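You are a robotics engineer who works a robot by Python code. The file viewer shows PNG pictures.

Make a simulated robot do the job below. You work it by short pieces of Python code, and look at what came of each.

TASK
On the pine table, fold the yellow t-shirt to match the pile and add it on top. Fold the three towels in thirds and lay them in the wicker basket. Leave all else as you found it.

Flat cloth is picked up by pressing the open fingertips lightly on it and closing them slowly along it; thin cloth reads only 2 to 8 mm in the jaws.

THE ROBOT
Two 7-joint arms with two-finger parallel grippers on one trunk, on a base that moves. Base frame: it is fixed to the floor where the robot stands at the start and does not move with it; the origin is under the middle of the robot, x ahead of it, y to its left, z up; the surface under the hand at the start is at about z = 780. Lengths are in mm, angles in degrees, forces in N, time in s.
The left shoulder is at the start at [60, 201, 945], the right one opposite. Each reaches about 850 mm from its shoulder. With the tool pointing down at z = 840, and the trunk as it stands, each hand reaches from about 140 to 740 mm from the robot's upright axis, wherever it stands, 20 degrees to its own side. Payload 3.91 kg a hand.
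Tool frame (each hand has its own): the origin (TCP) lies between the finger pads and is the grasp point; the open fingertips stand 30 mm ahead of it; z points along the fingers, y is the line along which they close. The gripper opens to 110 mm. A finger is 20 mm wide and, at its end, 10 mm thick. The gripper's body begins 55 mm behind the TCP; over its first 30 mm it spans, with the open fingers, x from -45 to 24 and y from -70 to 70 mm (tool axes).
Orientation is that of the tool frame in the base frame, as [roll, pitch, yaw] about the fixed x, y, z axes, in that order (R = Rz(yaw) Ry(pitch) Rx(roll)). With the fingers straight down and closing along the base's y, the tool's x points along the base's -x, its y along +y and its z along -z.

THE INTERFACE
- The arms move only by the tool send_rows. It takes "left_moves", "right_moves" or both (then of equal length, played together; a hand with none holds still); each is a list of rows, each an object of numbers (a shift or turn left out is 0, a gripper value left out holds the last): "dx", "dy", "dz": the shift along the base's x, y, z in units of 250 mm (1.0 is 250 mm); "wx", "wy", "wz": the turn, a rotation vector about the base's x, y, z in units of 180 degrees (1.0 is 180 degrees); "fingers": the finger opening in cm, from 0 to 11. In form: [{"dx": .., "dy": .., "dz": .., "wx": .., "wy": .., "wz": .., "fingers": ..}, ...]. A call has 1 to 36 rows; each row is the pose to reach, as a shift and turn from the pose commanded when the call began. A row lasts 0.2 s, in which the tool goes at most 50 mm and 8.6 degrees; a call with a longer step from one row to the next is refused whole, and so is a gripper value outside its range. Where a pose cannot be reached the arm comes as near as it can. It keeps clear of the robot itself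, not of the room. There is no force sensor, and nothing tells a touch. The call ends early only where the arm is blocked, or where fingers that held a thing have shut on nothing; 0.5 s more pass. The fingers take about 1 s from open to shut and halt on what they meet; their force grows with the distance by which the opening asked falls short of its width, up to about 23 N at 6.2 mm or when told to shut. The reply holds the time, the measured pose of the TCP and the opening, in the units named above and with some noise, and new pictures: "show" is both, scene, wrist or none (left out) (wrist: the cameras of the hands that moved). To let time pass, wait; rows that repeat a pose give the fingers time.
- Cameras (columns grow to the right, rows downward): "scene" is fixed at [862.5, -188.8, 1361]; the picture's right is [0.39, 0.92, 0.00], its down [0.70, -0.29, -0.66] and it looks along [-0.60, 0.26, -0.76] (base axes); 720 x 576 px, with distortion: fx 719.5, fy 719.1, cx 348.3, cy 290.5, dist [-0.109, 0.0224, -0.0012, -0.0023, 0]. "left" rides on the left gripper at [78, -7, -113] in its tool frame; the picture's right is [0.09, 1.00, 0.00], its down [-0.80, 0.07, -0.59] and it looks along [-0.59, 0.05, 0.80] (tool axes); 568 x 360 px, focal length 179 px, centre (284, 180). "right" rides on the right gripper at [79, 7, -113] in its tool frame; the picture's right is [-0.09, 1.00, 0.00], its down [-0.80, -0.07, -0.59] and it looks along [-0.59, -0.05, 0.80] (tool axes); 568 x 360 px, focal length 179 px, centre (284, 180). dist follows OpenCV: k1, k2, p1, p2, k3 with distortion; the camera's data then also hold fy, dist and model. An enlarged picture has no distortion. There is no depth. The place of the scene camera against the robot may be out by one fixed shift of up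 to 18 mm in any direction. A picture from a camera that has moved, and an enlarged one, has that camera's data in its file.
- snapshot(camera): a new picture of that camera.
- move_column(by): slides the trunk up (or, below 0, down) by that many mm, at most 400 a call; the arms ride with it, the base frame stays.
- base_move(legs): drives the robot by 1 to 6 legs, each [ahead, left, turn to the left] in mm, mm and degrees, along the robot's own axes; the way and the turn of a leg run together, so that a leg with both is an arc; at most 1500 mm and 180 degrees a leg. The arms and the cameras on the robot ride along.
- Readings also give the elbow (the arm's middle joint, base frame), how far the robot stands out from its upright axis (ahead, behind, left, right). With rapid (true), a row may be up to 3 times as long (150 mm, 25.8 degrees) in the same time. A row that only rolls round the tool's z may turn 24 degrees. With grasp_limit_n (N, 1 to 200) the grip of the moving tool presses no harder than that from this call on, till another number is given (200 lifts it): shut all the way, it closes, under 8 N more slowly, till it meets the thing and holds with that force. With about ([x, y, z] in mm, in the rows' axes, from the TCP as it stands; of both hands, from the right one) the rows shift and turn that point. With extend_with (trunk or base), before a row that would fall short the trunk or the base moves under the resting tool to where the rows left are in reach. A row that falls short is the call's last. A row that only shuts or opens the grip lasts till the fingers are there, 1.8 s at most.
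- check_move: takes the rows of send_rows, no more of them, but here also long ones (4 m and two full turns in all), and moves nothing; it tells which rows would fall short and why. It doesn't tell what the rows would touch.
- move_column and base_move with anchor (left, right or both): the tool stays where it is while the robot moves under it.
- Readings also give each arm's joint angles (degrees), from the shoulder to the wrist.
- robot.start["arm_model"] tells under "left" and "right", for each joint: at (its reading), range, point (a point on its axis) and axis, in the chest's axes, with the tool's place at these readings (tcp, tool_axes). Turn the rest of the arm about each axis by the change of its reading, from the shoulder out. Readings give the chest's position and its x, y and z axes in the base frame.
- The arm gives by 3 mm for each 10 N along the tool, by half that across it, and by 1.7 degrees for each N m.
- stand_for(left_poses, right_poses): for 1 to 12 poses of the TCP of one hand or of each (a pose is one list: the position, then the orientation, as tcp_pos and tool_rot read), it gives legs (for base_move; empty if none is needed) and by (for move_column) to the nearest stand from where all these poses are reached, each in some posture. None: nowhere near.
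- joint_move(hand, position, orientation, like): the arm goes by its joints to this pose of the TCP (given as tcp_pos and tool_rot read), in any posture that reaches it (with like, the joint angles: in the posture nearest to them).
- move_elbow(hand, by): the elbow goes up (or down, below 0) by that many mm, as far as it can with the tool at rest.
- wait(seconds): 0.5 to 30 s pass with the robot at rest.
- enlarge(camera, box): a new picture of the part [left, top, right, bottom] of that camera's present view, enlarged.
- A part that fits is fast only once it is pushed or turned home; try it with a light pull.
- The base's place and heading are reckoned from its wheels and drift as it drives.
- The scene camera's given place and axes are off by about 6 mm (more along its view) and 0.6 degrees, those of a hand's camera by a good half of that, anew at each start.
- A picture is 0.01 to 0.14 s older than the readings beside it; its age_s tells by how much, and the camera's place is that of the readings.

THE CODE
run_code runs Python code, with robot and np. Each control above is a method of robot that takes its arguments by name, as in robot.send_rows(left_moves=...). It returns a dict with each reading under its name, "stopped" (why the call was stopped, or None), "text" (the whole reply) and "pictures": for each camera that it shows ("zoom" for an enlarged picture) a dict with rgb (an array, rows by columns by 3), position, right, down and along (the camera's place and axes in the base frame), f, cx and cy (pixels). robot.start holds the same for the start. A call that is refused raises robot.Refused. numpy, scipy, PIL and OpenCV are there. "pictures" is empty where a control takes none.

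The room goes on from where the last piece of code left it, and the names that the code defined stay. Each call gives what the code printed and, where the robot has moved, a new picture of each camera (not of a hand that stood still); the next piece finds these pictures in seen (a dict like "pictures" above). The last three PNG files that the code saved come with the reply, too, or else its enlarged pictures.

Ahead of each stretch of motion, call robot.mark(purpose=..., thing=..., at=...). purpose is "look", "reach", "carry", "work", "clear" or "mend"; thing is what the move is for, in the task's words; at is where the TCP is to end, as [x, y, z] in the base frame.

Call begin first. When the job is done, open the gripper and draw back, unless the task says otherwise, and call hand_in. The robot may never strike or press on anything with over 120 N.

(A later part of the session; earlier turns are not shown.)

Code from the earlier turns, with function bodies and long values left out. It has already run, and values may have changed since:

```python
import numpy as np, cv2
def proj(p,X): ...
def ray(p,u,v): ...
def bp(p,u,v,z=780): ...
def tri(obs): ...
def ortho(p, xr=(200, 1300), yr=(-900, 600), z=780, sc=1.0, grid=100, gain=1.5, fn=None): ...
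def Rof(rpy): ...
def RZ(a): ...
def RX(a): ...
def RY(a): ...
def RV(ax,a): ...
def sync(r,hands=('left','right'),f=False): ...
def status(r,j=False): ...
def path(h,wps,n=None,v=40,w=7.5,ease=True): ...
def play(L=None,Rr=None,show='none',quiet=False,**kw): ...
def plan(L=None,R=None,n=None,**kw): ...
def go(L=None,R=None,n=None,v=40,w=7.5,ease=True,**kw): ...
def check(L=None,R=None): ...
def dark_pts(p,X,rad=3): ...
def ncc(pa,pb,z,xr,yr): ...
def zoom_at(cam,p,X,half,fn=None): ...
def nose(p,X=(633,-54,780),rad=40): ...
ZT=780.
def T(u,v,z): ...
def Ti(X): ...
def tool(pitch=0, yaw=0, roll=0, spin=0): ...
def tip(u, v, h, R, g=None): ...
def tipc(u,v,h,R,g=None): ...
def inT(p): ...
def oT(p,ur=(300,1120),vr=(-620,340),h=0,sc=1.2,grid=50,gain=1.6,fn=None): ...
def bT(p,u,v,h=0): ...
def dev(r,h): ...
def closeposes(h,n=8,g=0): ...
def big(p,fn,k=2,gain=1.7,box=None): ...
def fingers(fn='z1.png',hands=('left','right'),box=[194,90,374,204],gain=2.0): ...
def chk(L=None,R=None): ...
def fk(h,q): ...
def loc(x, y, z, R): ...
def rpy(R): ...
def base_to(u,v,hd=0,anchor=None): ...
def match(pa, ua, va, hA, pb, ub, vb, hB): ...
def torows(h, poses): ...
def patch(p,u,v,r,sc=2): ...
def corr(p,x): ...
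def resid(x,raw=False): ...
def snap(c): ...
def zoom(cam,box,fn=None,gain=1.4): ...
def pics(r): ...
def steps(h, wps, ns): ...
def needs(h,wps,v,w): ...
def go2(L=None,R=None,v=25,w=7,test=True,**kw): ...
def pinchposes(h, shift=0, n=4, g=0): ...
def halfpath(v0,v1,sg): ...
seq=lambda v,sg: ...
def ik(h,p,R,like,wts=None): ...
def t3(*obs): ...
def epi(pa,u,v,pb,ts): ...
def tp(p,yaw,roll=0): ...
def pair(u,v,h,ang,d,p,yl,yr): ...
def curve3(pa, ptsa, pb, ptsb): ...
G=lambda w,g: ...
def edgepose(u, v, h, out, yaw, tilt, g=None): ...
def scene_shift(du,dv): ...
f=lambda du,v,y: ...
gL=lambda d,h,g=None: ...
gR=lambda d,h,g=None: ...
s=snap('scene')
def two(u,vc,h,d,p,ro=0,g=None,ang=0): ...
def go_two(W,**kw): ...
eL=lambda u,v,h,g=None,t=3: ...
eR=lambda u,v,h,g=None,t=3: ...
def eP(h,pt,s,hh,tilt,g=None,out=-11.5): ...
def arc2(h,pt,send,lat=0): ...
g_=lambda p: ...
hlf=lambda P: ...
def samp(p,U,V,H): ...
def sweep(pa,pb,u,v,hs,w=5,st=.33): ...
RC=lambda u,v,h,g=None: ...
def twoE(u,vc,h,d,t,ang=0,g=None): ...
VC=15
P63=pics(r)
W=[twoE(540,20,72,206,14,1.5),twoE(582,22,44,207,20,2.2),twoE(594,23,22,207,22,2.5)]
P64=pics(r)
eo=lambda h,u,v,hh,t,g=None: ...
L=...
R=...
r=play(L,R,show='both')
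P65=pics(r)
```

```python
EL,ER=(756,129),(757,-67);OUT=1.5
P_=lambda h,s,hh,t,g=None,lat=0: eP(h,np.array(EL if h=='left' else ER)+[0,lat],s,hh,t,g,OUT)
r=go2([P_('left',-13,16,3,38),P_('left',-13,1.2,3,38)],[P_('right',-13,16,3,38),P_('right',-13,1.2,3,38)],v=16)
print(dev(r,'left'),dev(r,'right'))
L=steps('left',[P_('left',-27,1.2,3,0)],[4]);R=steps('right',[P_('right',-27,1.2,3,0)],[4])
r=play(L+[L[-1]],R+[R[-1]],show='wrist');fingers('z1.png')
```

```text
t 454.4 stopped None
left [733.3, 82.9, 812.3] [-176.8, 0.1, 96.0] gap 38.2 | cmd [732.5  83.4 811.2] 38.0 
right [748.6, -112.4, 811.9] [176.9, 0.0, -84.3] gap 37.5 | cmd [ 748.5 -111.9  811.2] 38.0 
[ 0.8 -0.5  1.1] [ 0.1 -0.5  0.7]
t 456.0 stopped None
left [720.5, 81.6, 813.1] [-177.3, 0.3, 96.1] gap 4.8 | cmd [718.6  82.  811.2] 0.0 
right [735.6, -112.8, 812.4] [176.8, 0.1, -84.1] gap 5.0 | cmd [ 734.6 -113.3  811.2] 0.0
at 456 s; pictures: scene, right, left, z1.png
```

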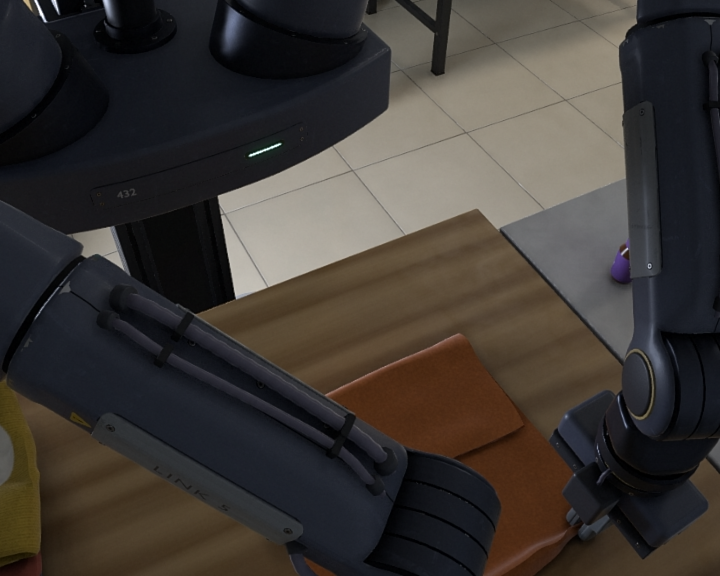

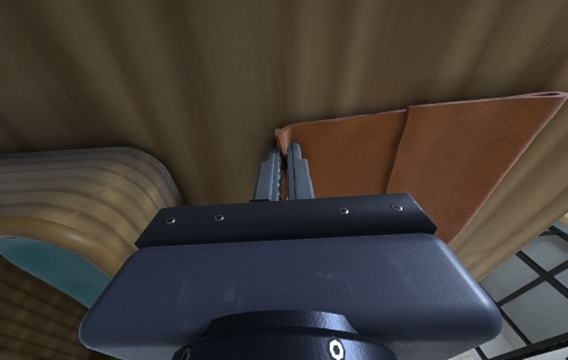

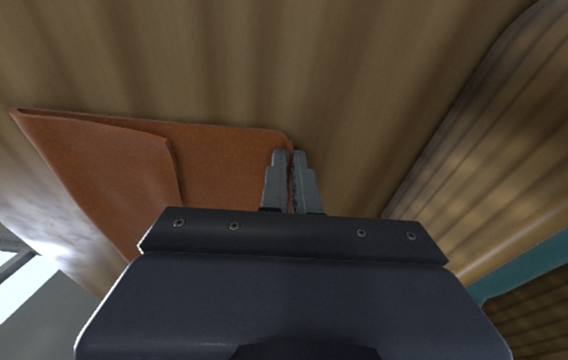

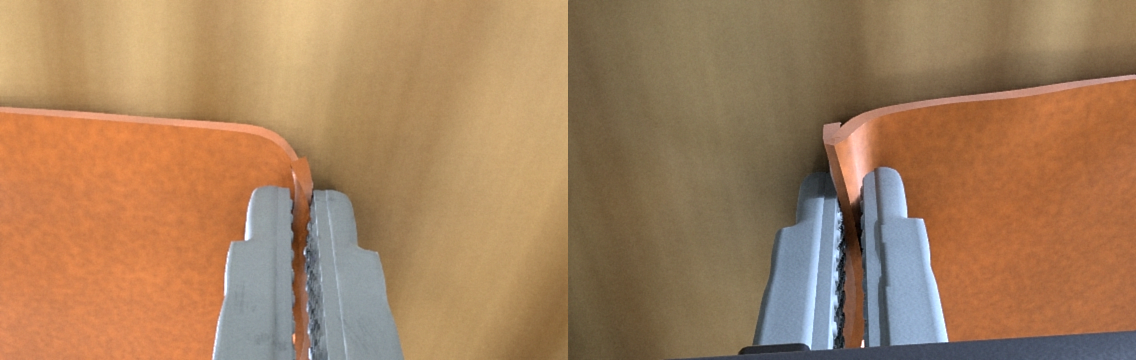

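```python
robot.mark(purpose="work",thing="orange towel",at=list(map(float,T(553,25,ZT+52))))
arc3=lambda h,send:[P_(h,s,hh,t,None,-3*f) for f,s,hh,t in ((0,-30,25,3),(.15,-55,66,0),(.5,-108,92,-8),(.85,-166,70,-18),(1,send,26,-26))]
r=go2(arc3('left',-202),arc3('right',-202),v=18,show='both');status(r,True);P66=pics(r)
a=oT(P66['scene'],(450,720),(-160,210),12,2,50,2.0,'a.png');b=oT(P66['left'],(450,720),(-160,210),8,2,50,2.0,'b.png');c=oT(P66['right'],(450,720),(-160,210),8,2,50,2.0,'c.png')
```

```text
t 460.0 stopped None
left [531.0, 58.9, 833.1] [154.1, 0.2, 96.0] gap 4.2 | cmd [530.1  59.5 833. ] 0.0 
right [545.9, -136.2, 832.2] [-153.8, 0.1, -84.1] gap 5.0 | cmd [ 546.1 -135.8  833. ] 0.0 
t 460.0 stopped None
left [531.0, 58.9, 833.1] [154.1, 0.2, 96.0] gap 4.2 | cmd [530.1  59.5 833. ] 0.0 ('J', [-51.7, 83.6, -52.7, 128.4, -32.7, -38.9, -19.2], 'E', [410.0, -137.0, 1266.0])
right [545.9, -136.2, 832.2] [-153.8, 0.1, -84.1] gap 5.0 | cmd [ 546.1 -135.8  833. ] 0.0 ('J', [-5.3, 67.9, 17.7, 121.1, -127.6, 49.7, 42.8], 'E', [527.0, -314.0, 1269.0])
at 460 s; pictures: scene, right, left, a.png, b.png, c.png
```

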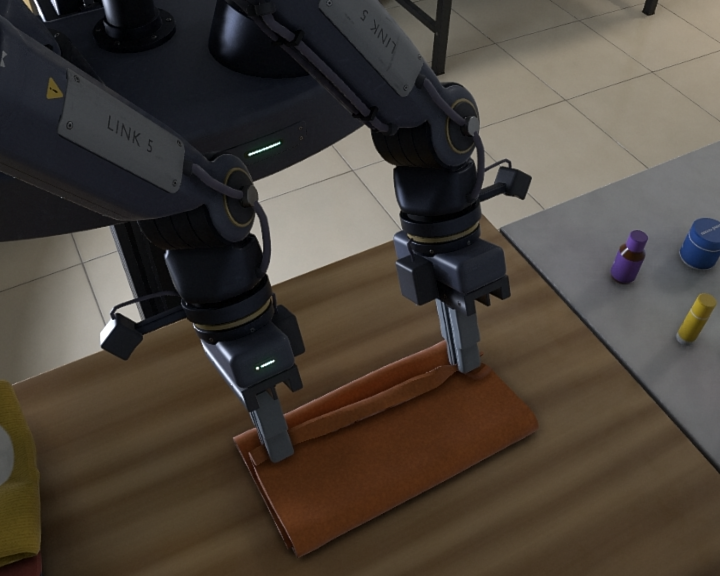

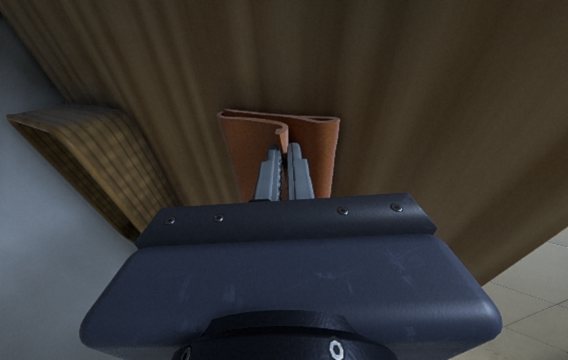

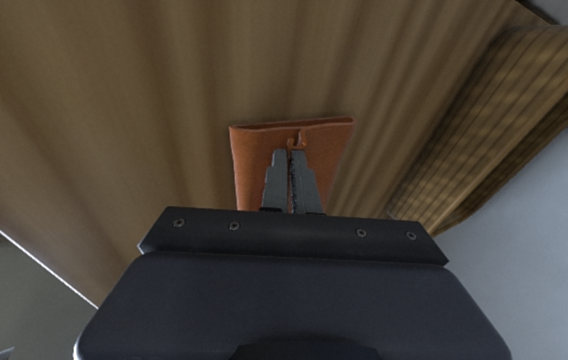

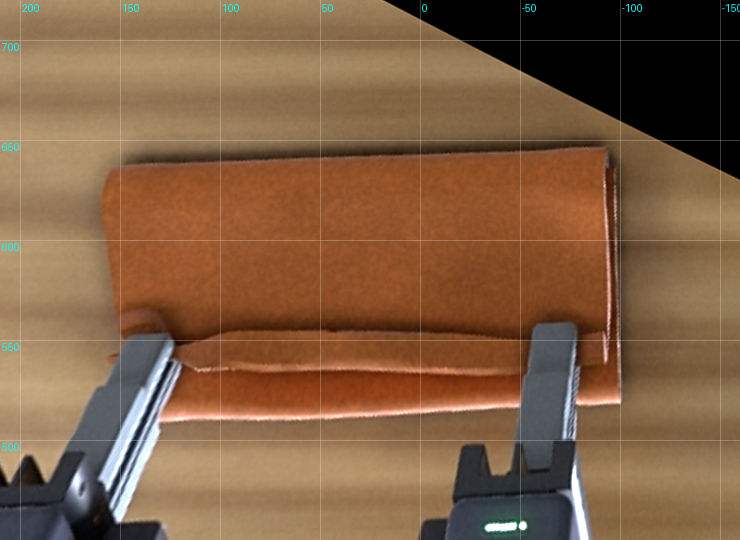

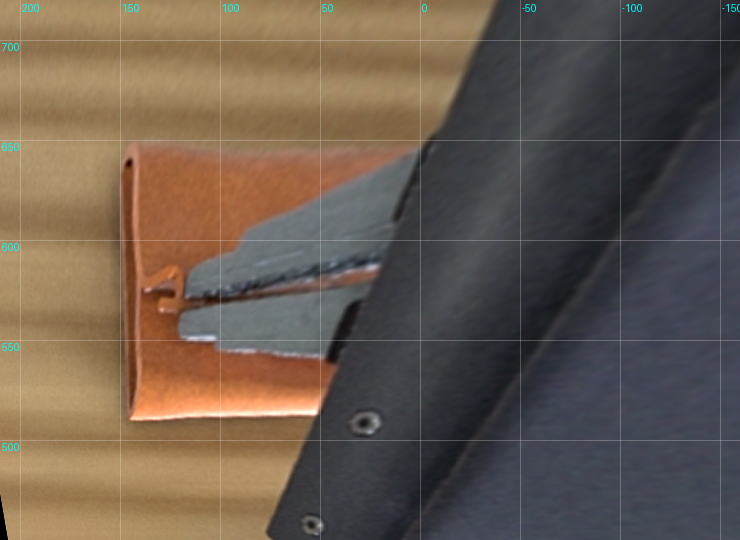

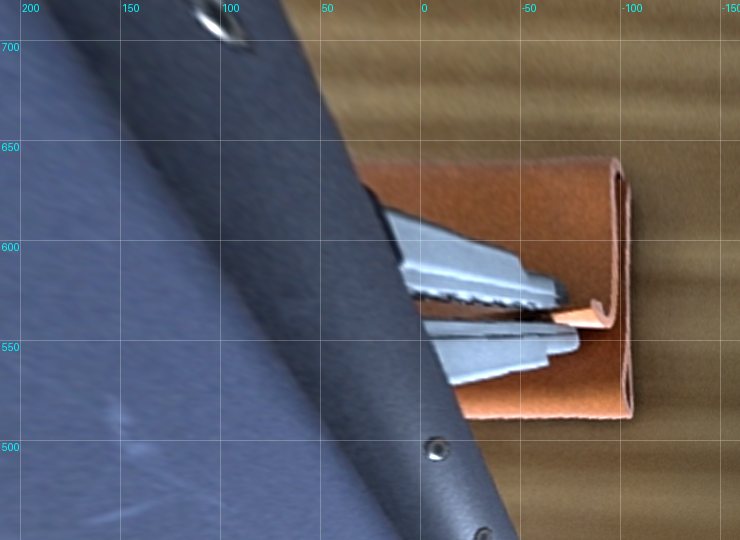

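```python
robot.mark(purpose="clear",thing="orange towel",at=list(map(float,T(520,25,ZT+95))))
L=steps('left',[P_('left',-205,26,-26,24,-3),P_('left',-235,33,-18,24,-3),P_('left',-237,62,-12,30,-3)],[3,3,2])
R=steps('right',[P_('right',-205,26,-26,24,-3),P_('right',-235,33,-18,24,-3),P_('right',-237,62,-12,30,-3)],[3,3,2])
r=play(L,R,quiet=True)
robot.mark(purpose="reach",thing="orange towel",at=list(map(float,T(577,23,ZT+35))))
r=go2([tip(574,138,62,tool(16,1.5,-11),44)],[tip(578,-90,62,tool(16,1.5,11),44)],v=22,w=8,show='both');status(r,True);P67=pics(r)
a=oT(P67['scene'],(450,720),(-160,210),12,2,50,2.0,'a.png');b=oT(P67['left'],(450,720),(-160,210),10,2,50,2.0,'b.png');c=oT(P67['right'],(450,720),(-160,210),10,2,50,2.0,'c.png')
```

```text
t 465.2 stopped None
left [553.8, 84.2, 872.2] [-168.7, 15.6, -170.9] gap 44.2 | cmd [552.9  84.3 872.5] 44.0 
right [575.9, -154.3, 872.1] [168.5, 15.7, -177.3] gap 44.0 | cmd [ 575.5 -153.7  872.5] 44.0 
t 465.2 stopped None
left [553.8, 84.2, 872.2] [-168.7, 15.6, -170.9] gap 44.2 | cmd [552.9  84.3 872.5] 44.0 ('J', [-8.2, 46.6, -17.3, 121.8, -42.9, -5.6, 41.6], 'E', [424.0, 146.0, 1370.0])
right [575.9, -154.3, 872.1] [168.5, 15.7, -177.3] gap 44.0 | cmd [ 575.5 -153.7  872.5] 44.0 ('J', [9.6, 56.8, 25.6, 117.5, -105.2, 31.1, 102.3], 'E', [501.0, -407.0, 1297.0])
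at 465 s; pictures: scene, right, left, a.png, b.png, c.png
```

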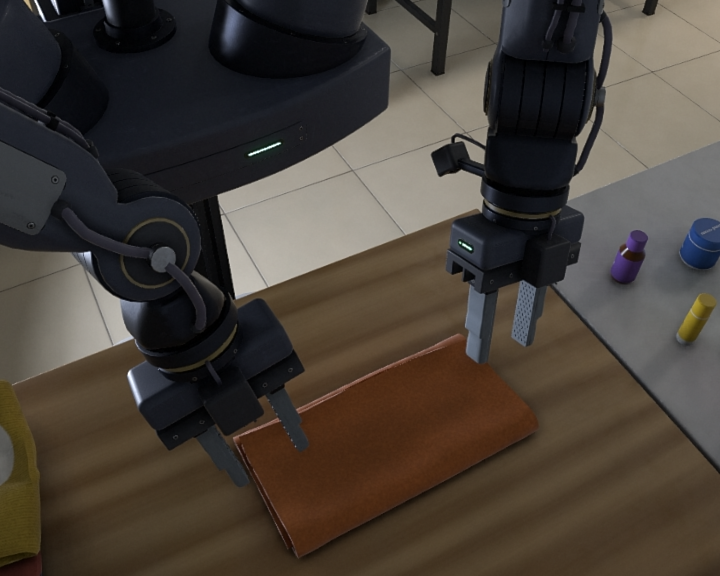

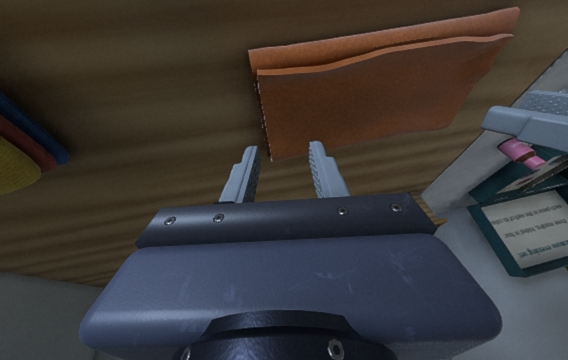

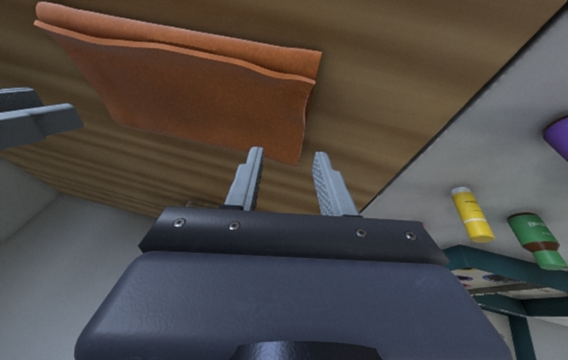

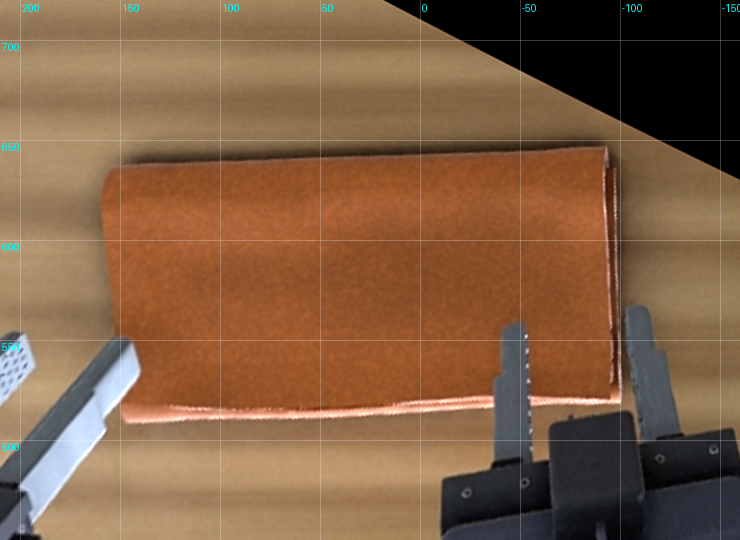

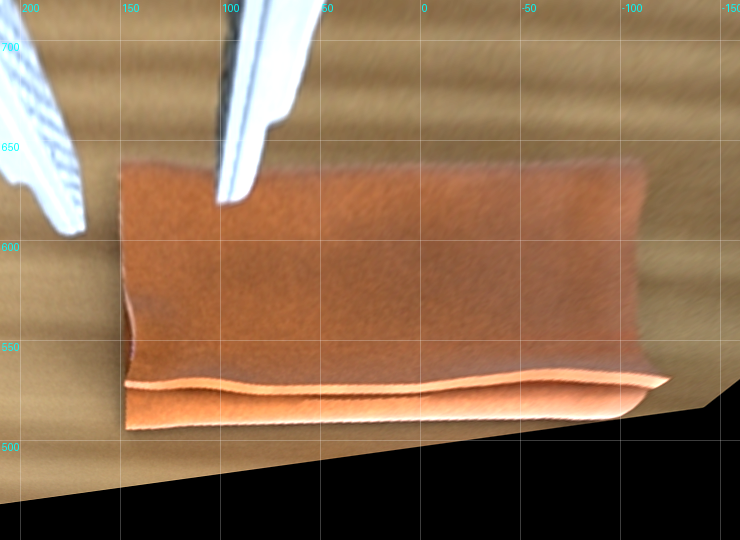

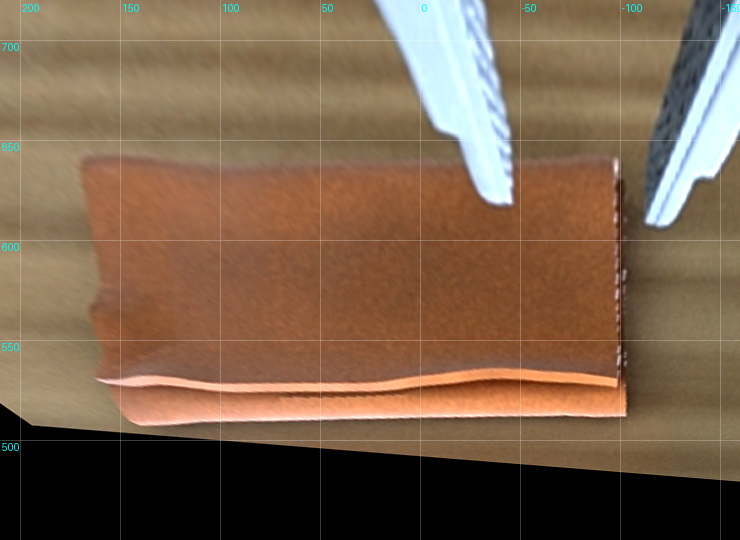

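```python
RL_,RR_=tool(16,1,-11),tool(16,1,11)
r=go2([tip(573,133.5,22,RL_,44),tip(573,133.5,5,RL_,44)],[tip(576,-87,22,RR_,44),tip(576,-87,5,RR_,44)],v=16)
print(dev(r,'left'),dev(r,'right'))
L=steps('left',[tip(573,121.5,6,RL_,0)],[4]);R=steps('right',[tip(576,-75,6,RR_,0)],[4])
r=play(L+[L[-1]],R+[R[-1]],show='both');fingers('z1.png')
```

```text
t 466.6 stopped None
left [552.7, 79.2, 816.9] [-168.5, 16.1, -171.6] gap 44.0 | cmd [552.3  79.8 815.5] 44.0 
right [573.2, -151.3, 816.6] [168.5, 15.8, -177.6] gap 44.0 | cmd [ 573.3 -150.8  815.5] 44.0 
[ 0.4 -0.6  1.4] [-0.1 -0.5  1.1]
t 468.1 stopped None
left [553.6, 67.7, 817.5] [-168.6, 15.7, -171.6] gap 12.5 | cmd [553.2  67.8 816.5] 0.0 
right [572.9, -138.9, 817.1] [168.1, 15.7, -178.1] gap 13.0 | cmd [ 572.3 -138.8  816.5] 0.0
at 468 s; pictures: scene, right, left, z1.png
```

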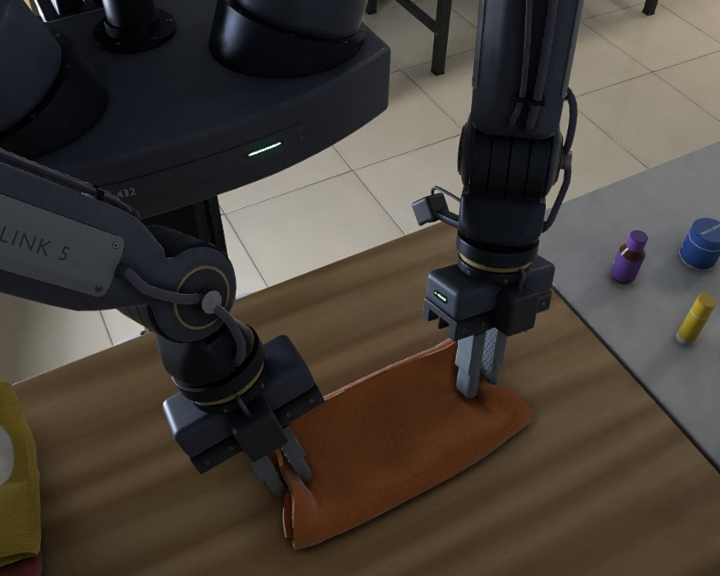

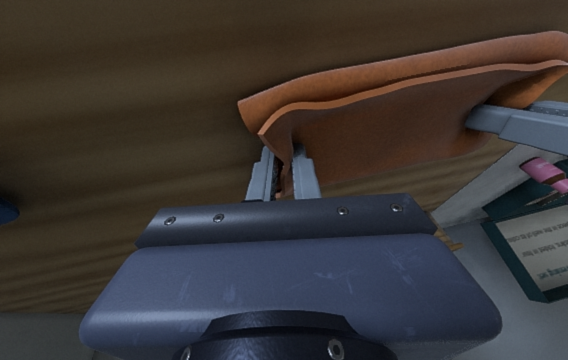

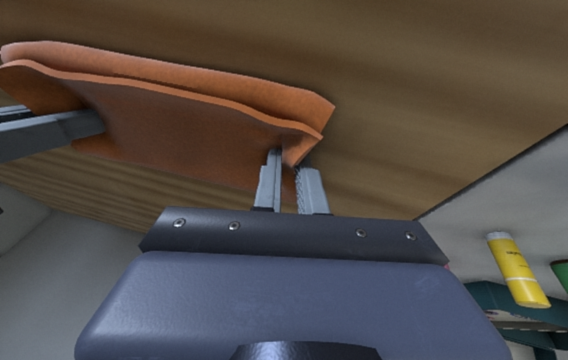

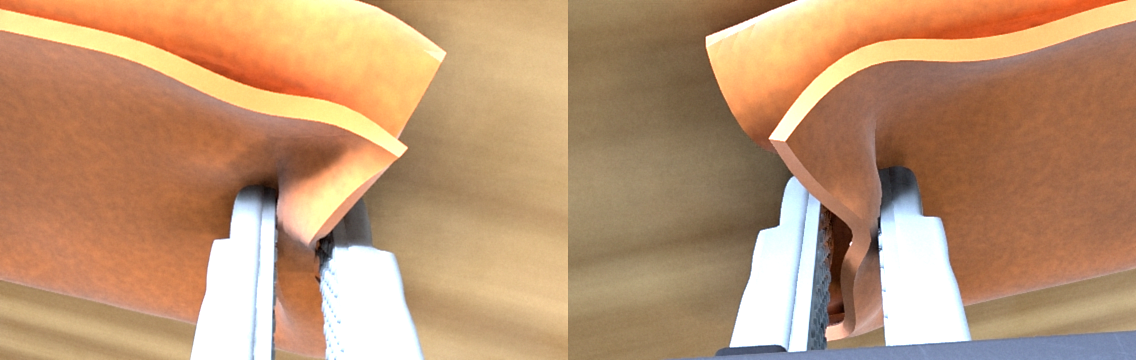

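```python
robot.mark(purpose="carry",thing="orange towel",at=list(map(float,T(955,85,ZT+85))))
W=[(tip(576,122,40,RL_),tip(579,-75,40,RR_)),two(605,45,112,197,16,11),two(680,80,170,197,18,11)]
r=go_two(W,v=22,show='both');status(r,True);P68=pics(r)
```

```text
t 470.8 stopped None
left [655.3, 132.5, 977.5] [-168.3, 17.5, -172.0] gap 12.2 | cmd [654.6 132.9 978. ] 0.0 
right [670.8, -74.1, 978.1] [168.5, 17.5, -179.1] gap 13.0 | cmd [670.6 -74.4 978. ] 0.0 
t 470.8 stopped None
left [655.3, 132.5, 977.5] [-168.3, 17.5, -172.0] gap 12.2 | cmd [654.6 132.9 978. ] 0.0 ('J', [19.0, 36.8, 18.2, 101.6, -38.2, 28.9, 24.2], 'E', [364.0, 250.0, 1372.0])
right [670.8, -74.1, 978.1] [168.5, 17.5, -179.1] gap 13.0 | cmd [670.6 -74.4 978. ] 0.0 ('J', [2.2, 56.3, 37.4, 93.9, -72.9, 46.3, 73.7], 'E', [501.0, -373.0, 1312.0])
at 471 s; pictures: scene, right, left
```

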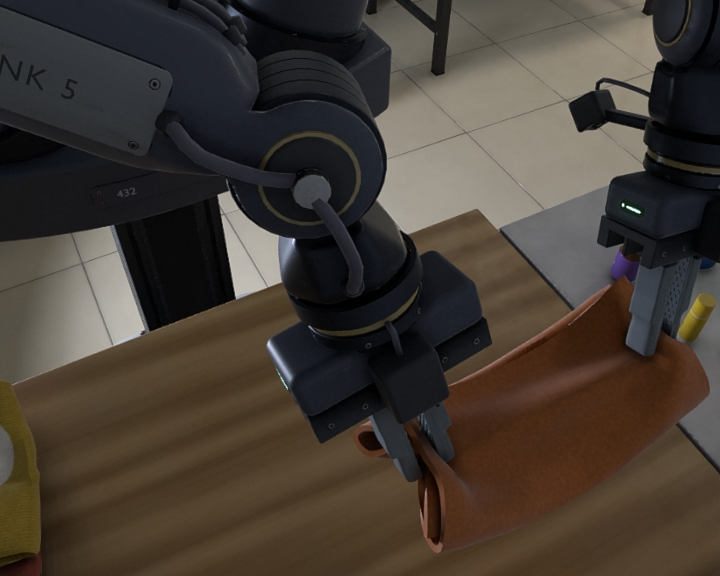

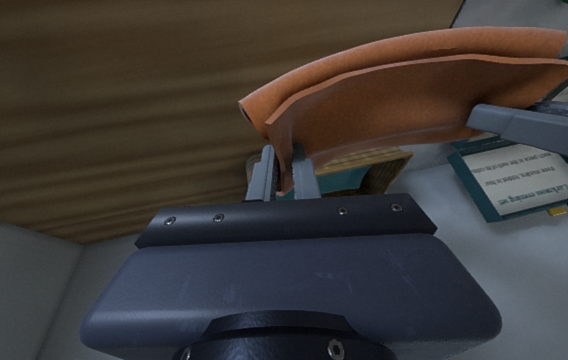

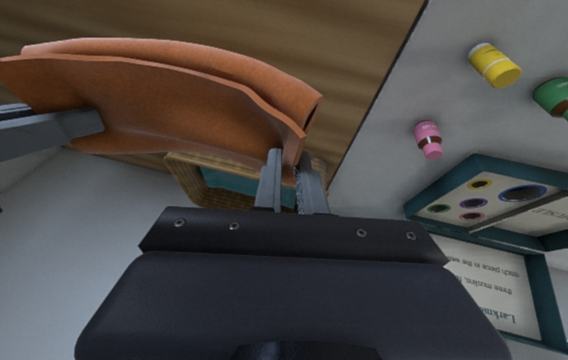

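```python
r=base_to(233,-30)
r=go_two([two(900,85,170,197,20,10),two(942,86,150,197,21,9),two(951,86,115,197,21,8)],v=26,show='both')
status(r,True);P69=pics(r)
a=oT(P69['left'],(780,1100),(-150,350),80,1.5,50,2.5,'a.png');b=oT(P69['right'],(780,1100),(-150,350),80,1.5,50,2.5,'b.png')
```

```text
base [231.5, -116.1, 3.9] T [229.7 -31.8   0. ] stopped None stands out [560.0, 290.0, 430.0, 350.0]
t 475.3 stopped None
left [922.5, 158.2, 922.9] [-171.6, 21.1, -172.7] gap 12.2 | cmd [923.  158.  922.7] 0.0 
right [938.5, -46.0, 922.7] [171.4, 20.8, -178.6] gap 13.2 | cmd [938.7 -46.2 922.7] 0.0 
t 475.3 stopped None
left [922.5, 158.2, 922.9] [-171.6, 21.1, -172.7] gap 12.2 | cmd [923.  158.  922.7] 0.0 ('J', [13.4, 64.3, 17.2, 57.5, -37.4, 40.9, 13.9], 'E', [568.0, 226.0, 1253.0])
right [938.5, -46.0, 922.7] [171.4, 20.8, -178.6] gap 13.2 | cmd [938.7 -46.2 922.7] 0.0 ('J', [-4.4, 81.9, 37.0, 43.7, -67.5, 54.0, 42.8], 'E', [640.0, -282.0, 1194.0])
at 475 s; pictures: scene, right, left, a.png, b.png
```

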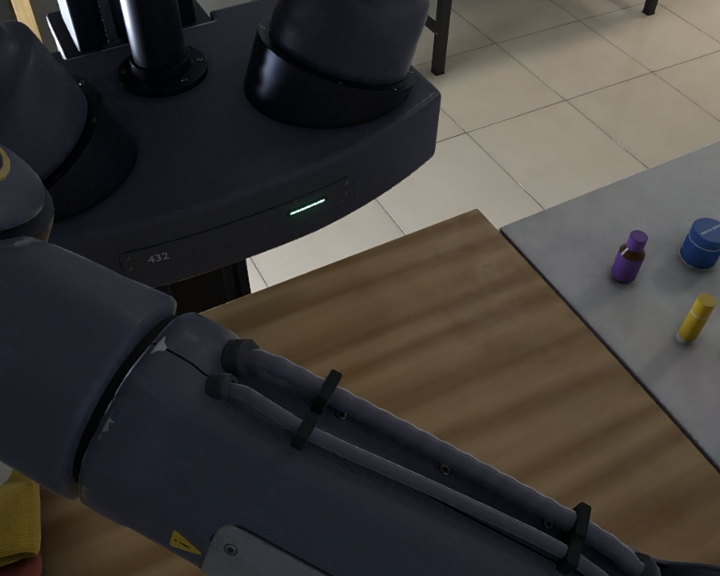

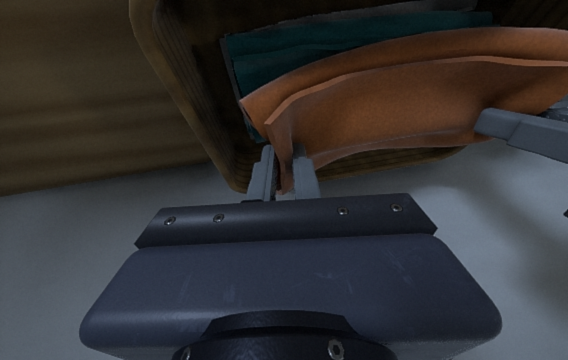

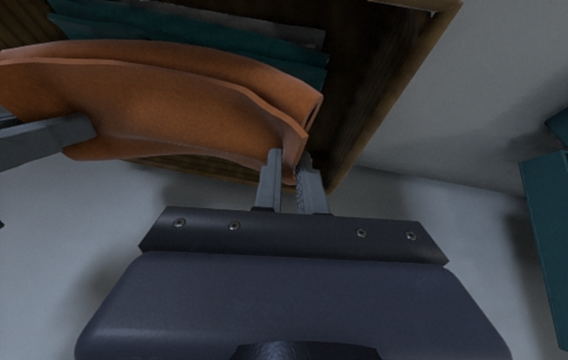

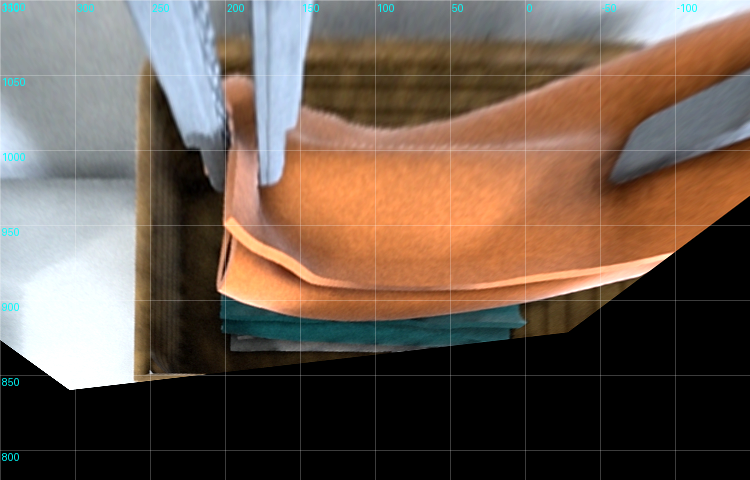

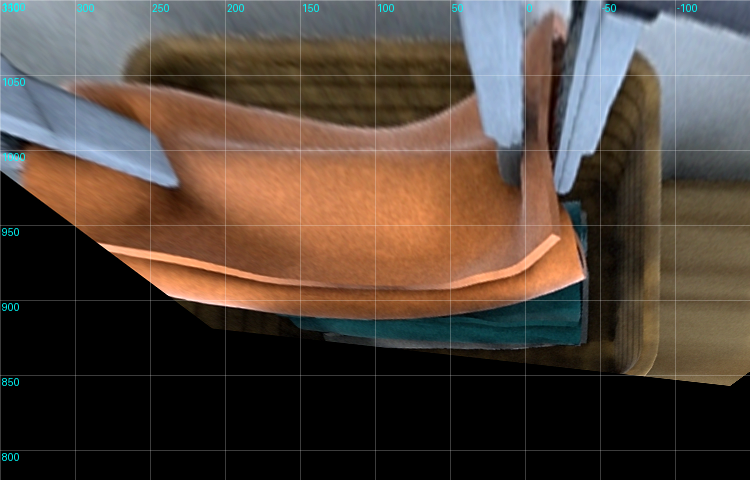

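```python
r=go_two([two(954,82,80,199,21,5),two(955,81,54,201,21,3)],v=16,show='wrist');P70=pics(r);print(dev(r,'left'),dev(r,'right'))
big(P70['left'],'a.png',1.5,2.5);big(P70['right'],'b.png',1.5,2.5)
```

```text
t 476.9 stopped None
left [927.0, 153.1, 861.7] [-176.4, 21.1, -174.5] gap 12.2 | cmd [927.4 152.9 862. ] 0.0 
right [942.5, -49.4, 862.5] [176.4, 21.0, -176.6] gap 13.5 | cmd [943.1 -50.5 862. ] 0.0 
[-0.4  0.2 -0.3] [-0.6  1.1  0.5]
at 477 s; pictures: scene, right, left, a.png, b.png
```

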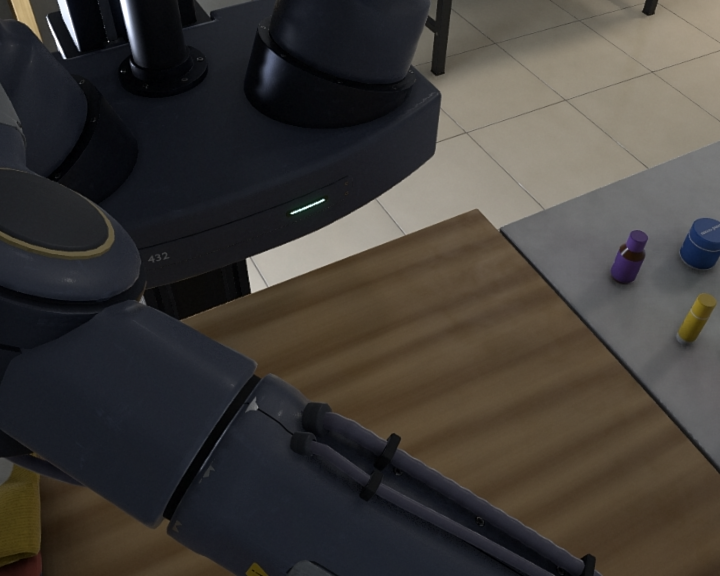

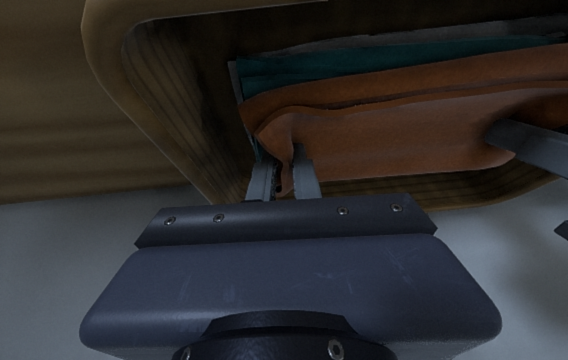

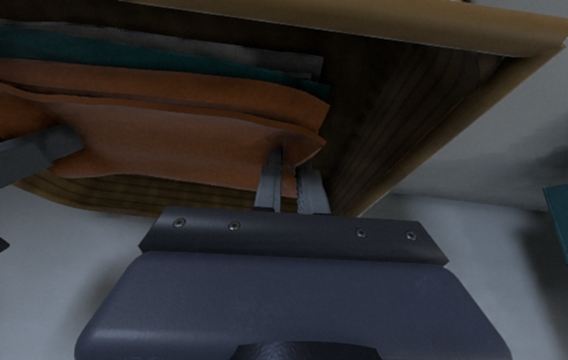

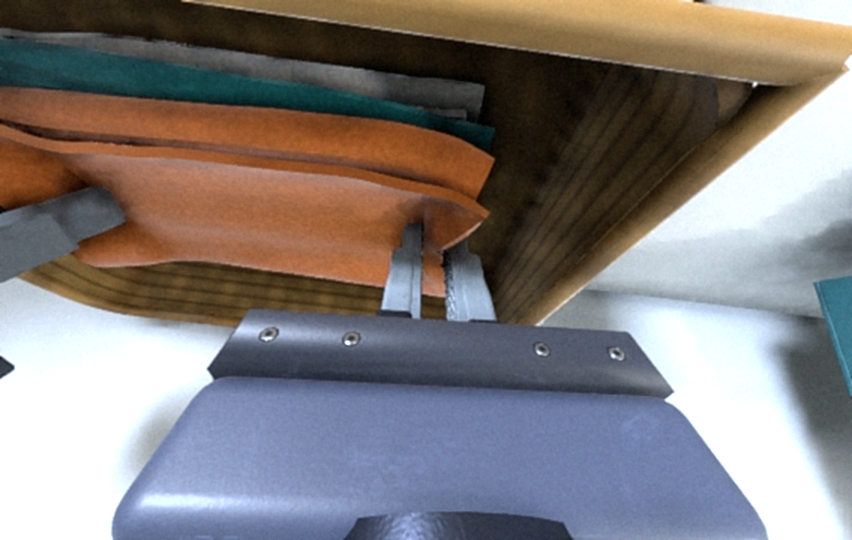

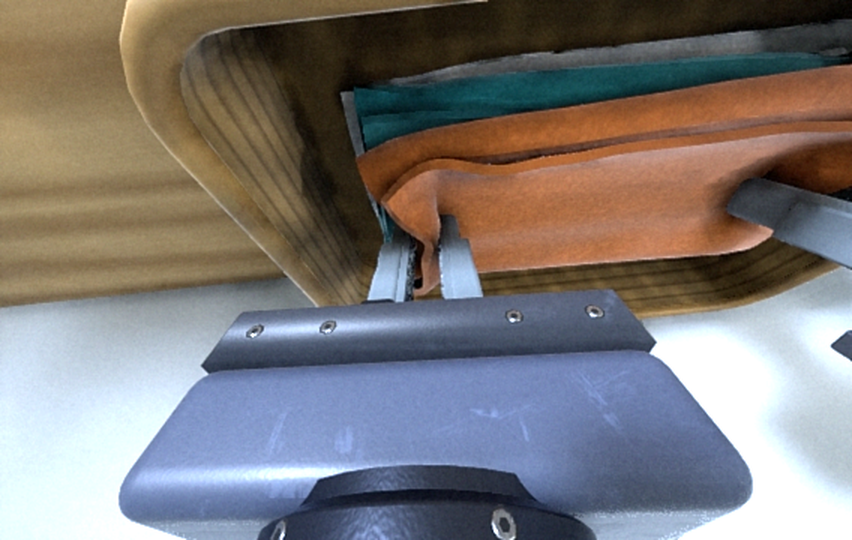

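```python
robot.mark(purpose="clear",thing="orange towel",at=list(map(float,T(890,70,ZT+230))))
RL_,RR_=tool(21,0,-3),tool(21,0,3)
L=steps('left',[tipc(955,188,53,RL_,38),tipc(955,193,61,RL_,44),tipc(947,193,120,RL_,44),tipc(895,185,200,tool(18,0,0),60)],[3,2,3,4])
R=steps('right',[tipc(955,-26,53,RR_,38),tipc(955,-31,61,RR_,44),tipc(947,-31,120,RR_,44),tipc(895,-45,200,tool(18,0,0),60)],[3,2,3,4])
r=play(L,R,show='both');P71=pics(r)
ZF1=zoom('left',[70,10,370,200],None);ZF2=zoom('right',[220,10,520,200],None)
big(ZF1,'a.png',1.7,2.6);big(ZF2,'b.png',1.7,2.6);c=oT(P71['left'],(780,1100),(-150,320),58,2,50,2.5,'c.png')
```

```text
t 479.9 stopped None
left [868.3, 150.1, 1009.0] [-179.8, 18.2, -175.5] gap 59.8 | cmd [ 868.9  150.4 1008.5] 60.0 
right [885.5, -79.2, 1008.6] [179.8, 18.0, -175.8] gap 60.0 | cmd [ 886.6  -78.9 1008.5] 60.0
at 480 s; pictures: scene, right, left, a.png, b.png, c.png
```

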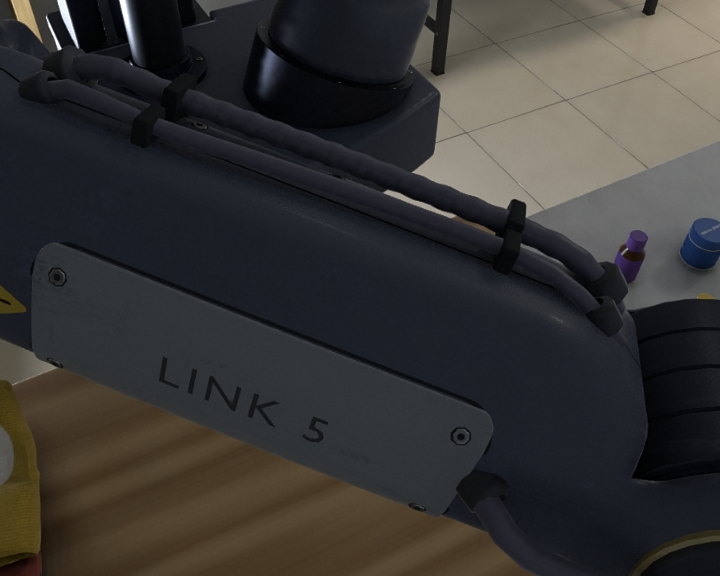

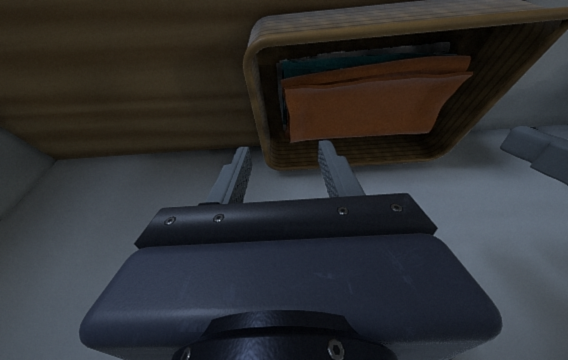

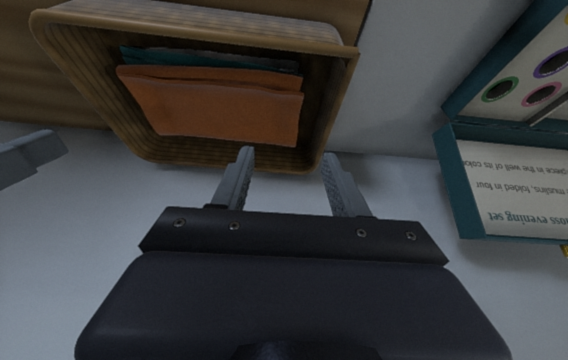

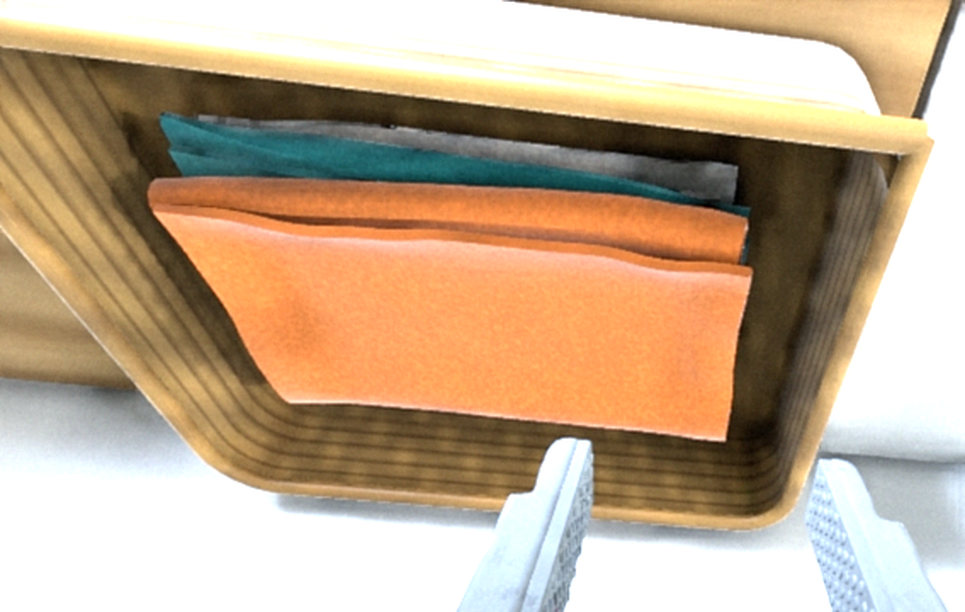

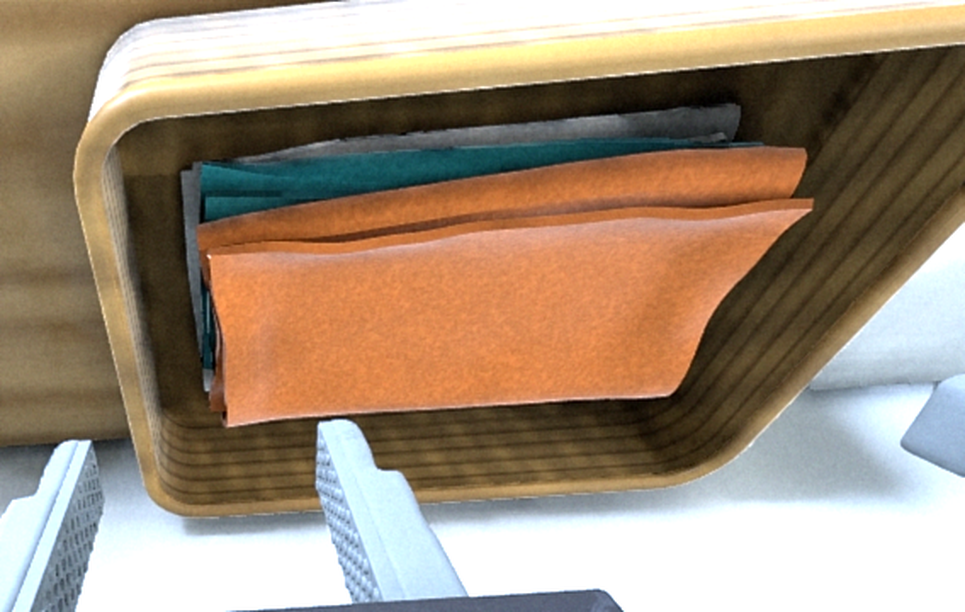

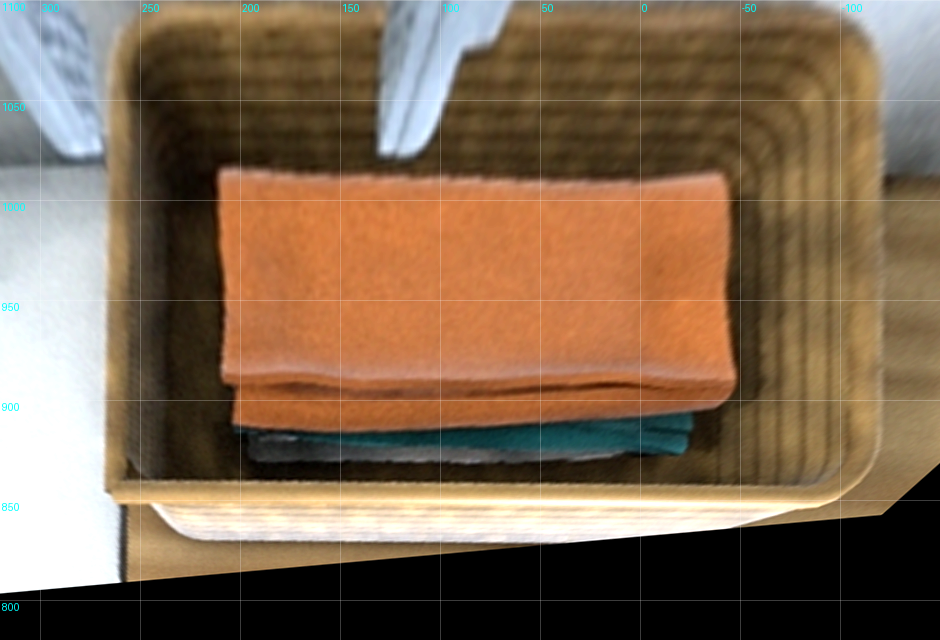

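```python
robot.mark(purpose="clear",thing="wicker basket",at=list(map(float,T(480,-20,ZT+260))))
r=go2([tipc(640,160,230,tool(4,0,0),60)],[tipc(640,-200,230,tool(4,0,0),60)],v=30,show='none');status(r,True)
r=base_to(70,-30)
P72={k_:snap(k_) for k_ in ('left','right','scene')}
a=oT(P72['right'],(340,700),(-600,-180),72,2,50,2.2,'a.png')
ZP=zoom('right',[0,0,300,190],None);big(ZP,'b.png',1.6,2.4)
s0=s['rgb'] if isinstance(s,dict) else None
if s0 is not None: print('pile patch change',np.abs(s0[390:570,0:38].astype(float)/s0[390:570,0:38].mean()-P72['scene']['rgb'][390:570,0:38]/P72['scene']['rgb'][390:570,0:38].mean()).mean())
```

```text
t 482.3 stopped None
left [622.9, 106.0, 1040.6] [-180.0, 4.1, -175.5] gap 59.8 | cmd [ 623.8  106.5 1039.9] 60.0 
right [650.5, -252.7, 1040.3] [-180.0, 4.0, -175.5] gap 60.0 | cmd [ 651.4 -252.5 1039.9] 60.0 
t 482.3 stopped None
left [622.9, 106.0, 1040.6] [-180.0, 4.1, -175.5] gap 59.8 | cmd [ 623.8  106.5 1039.9] 60.0 ('J', [5.1, 19.7, 14.9, 116.3, -34.7, 49.0, 32.9], 'E', [385.0, 216.0, 1436.0])
right [650.5, -252.7, 1040.3] [-180.0, 4.0, -175.5] gap 60.0 | cmd [ 651.4 -252.5 1039.9] 60.0 ('J', [25.9, 28.8, 47.2, 115.4, -50.0, 59.0, 49.3], 'E', [466.0, -470.0, 1394.0])
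base [75.6, -130.2, 4.3] T [ 73.2 -33.9   0. ] stopped None stands out [450.0, 290.0, 390.0, 450.0]
pile patch change 0.03972441343036537
at 484 s; pictures: scene, right, left, a.png, b.png
```

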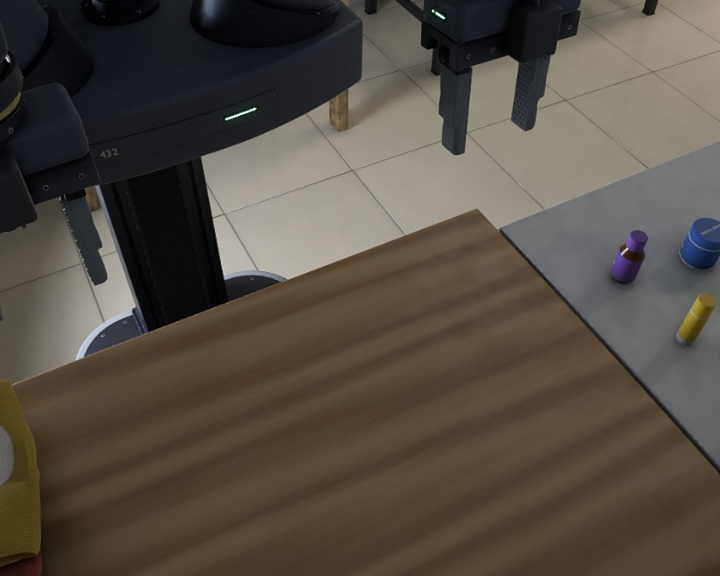

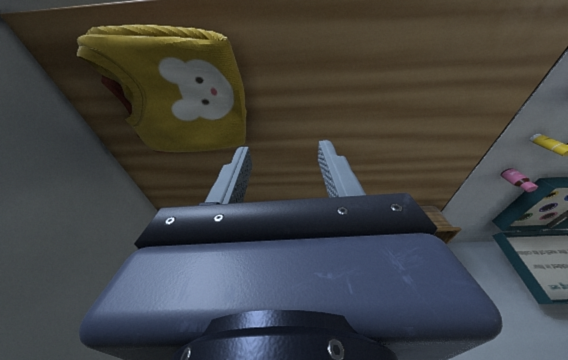

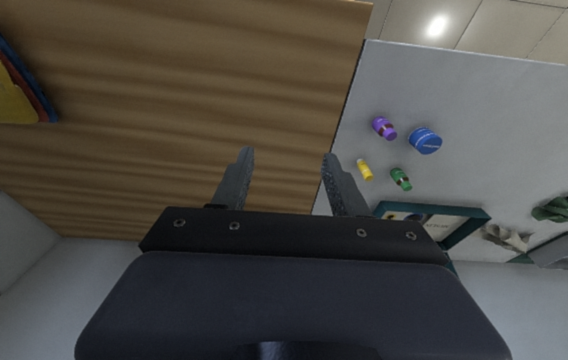

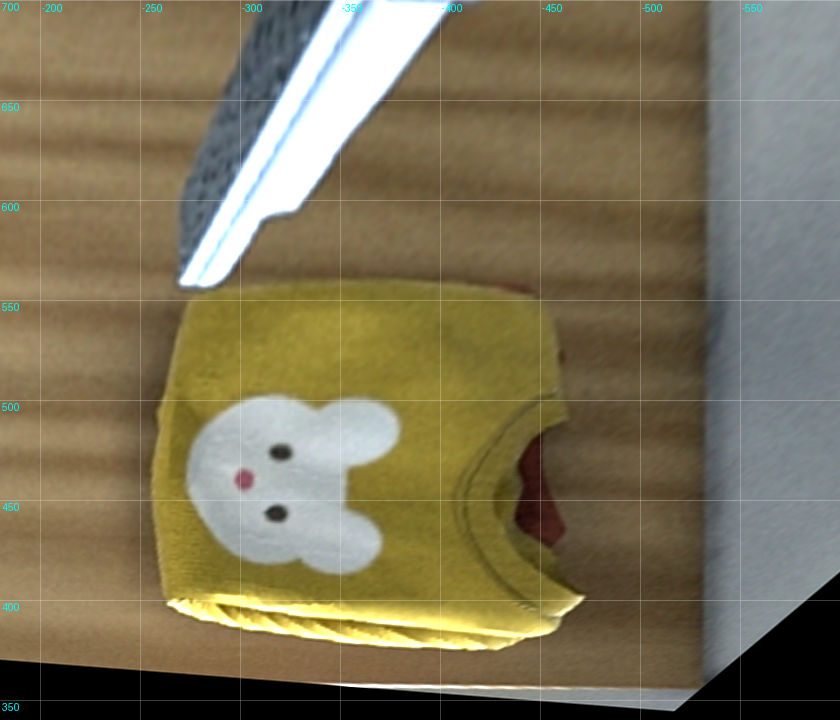

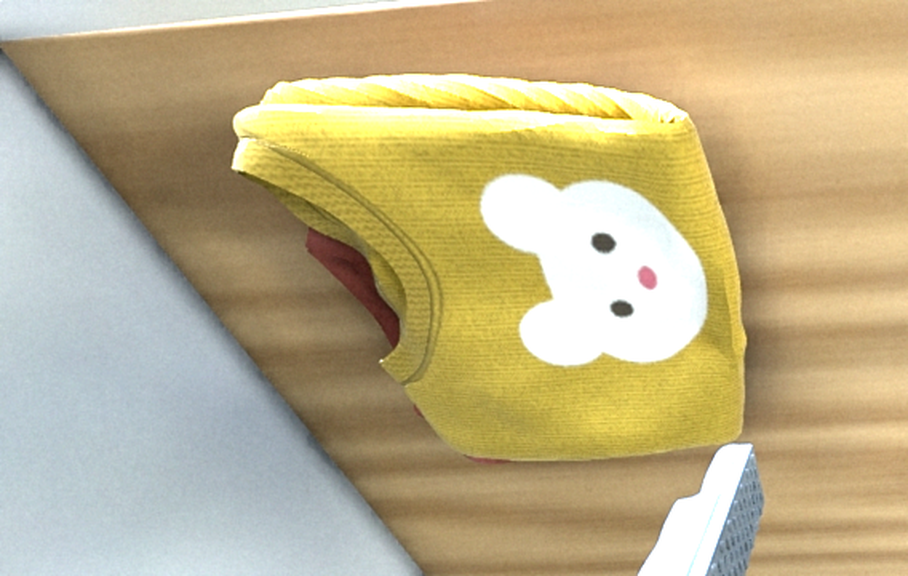

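Request:
hand_in()

```text
Handed in.
```

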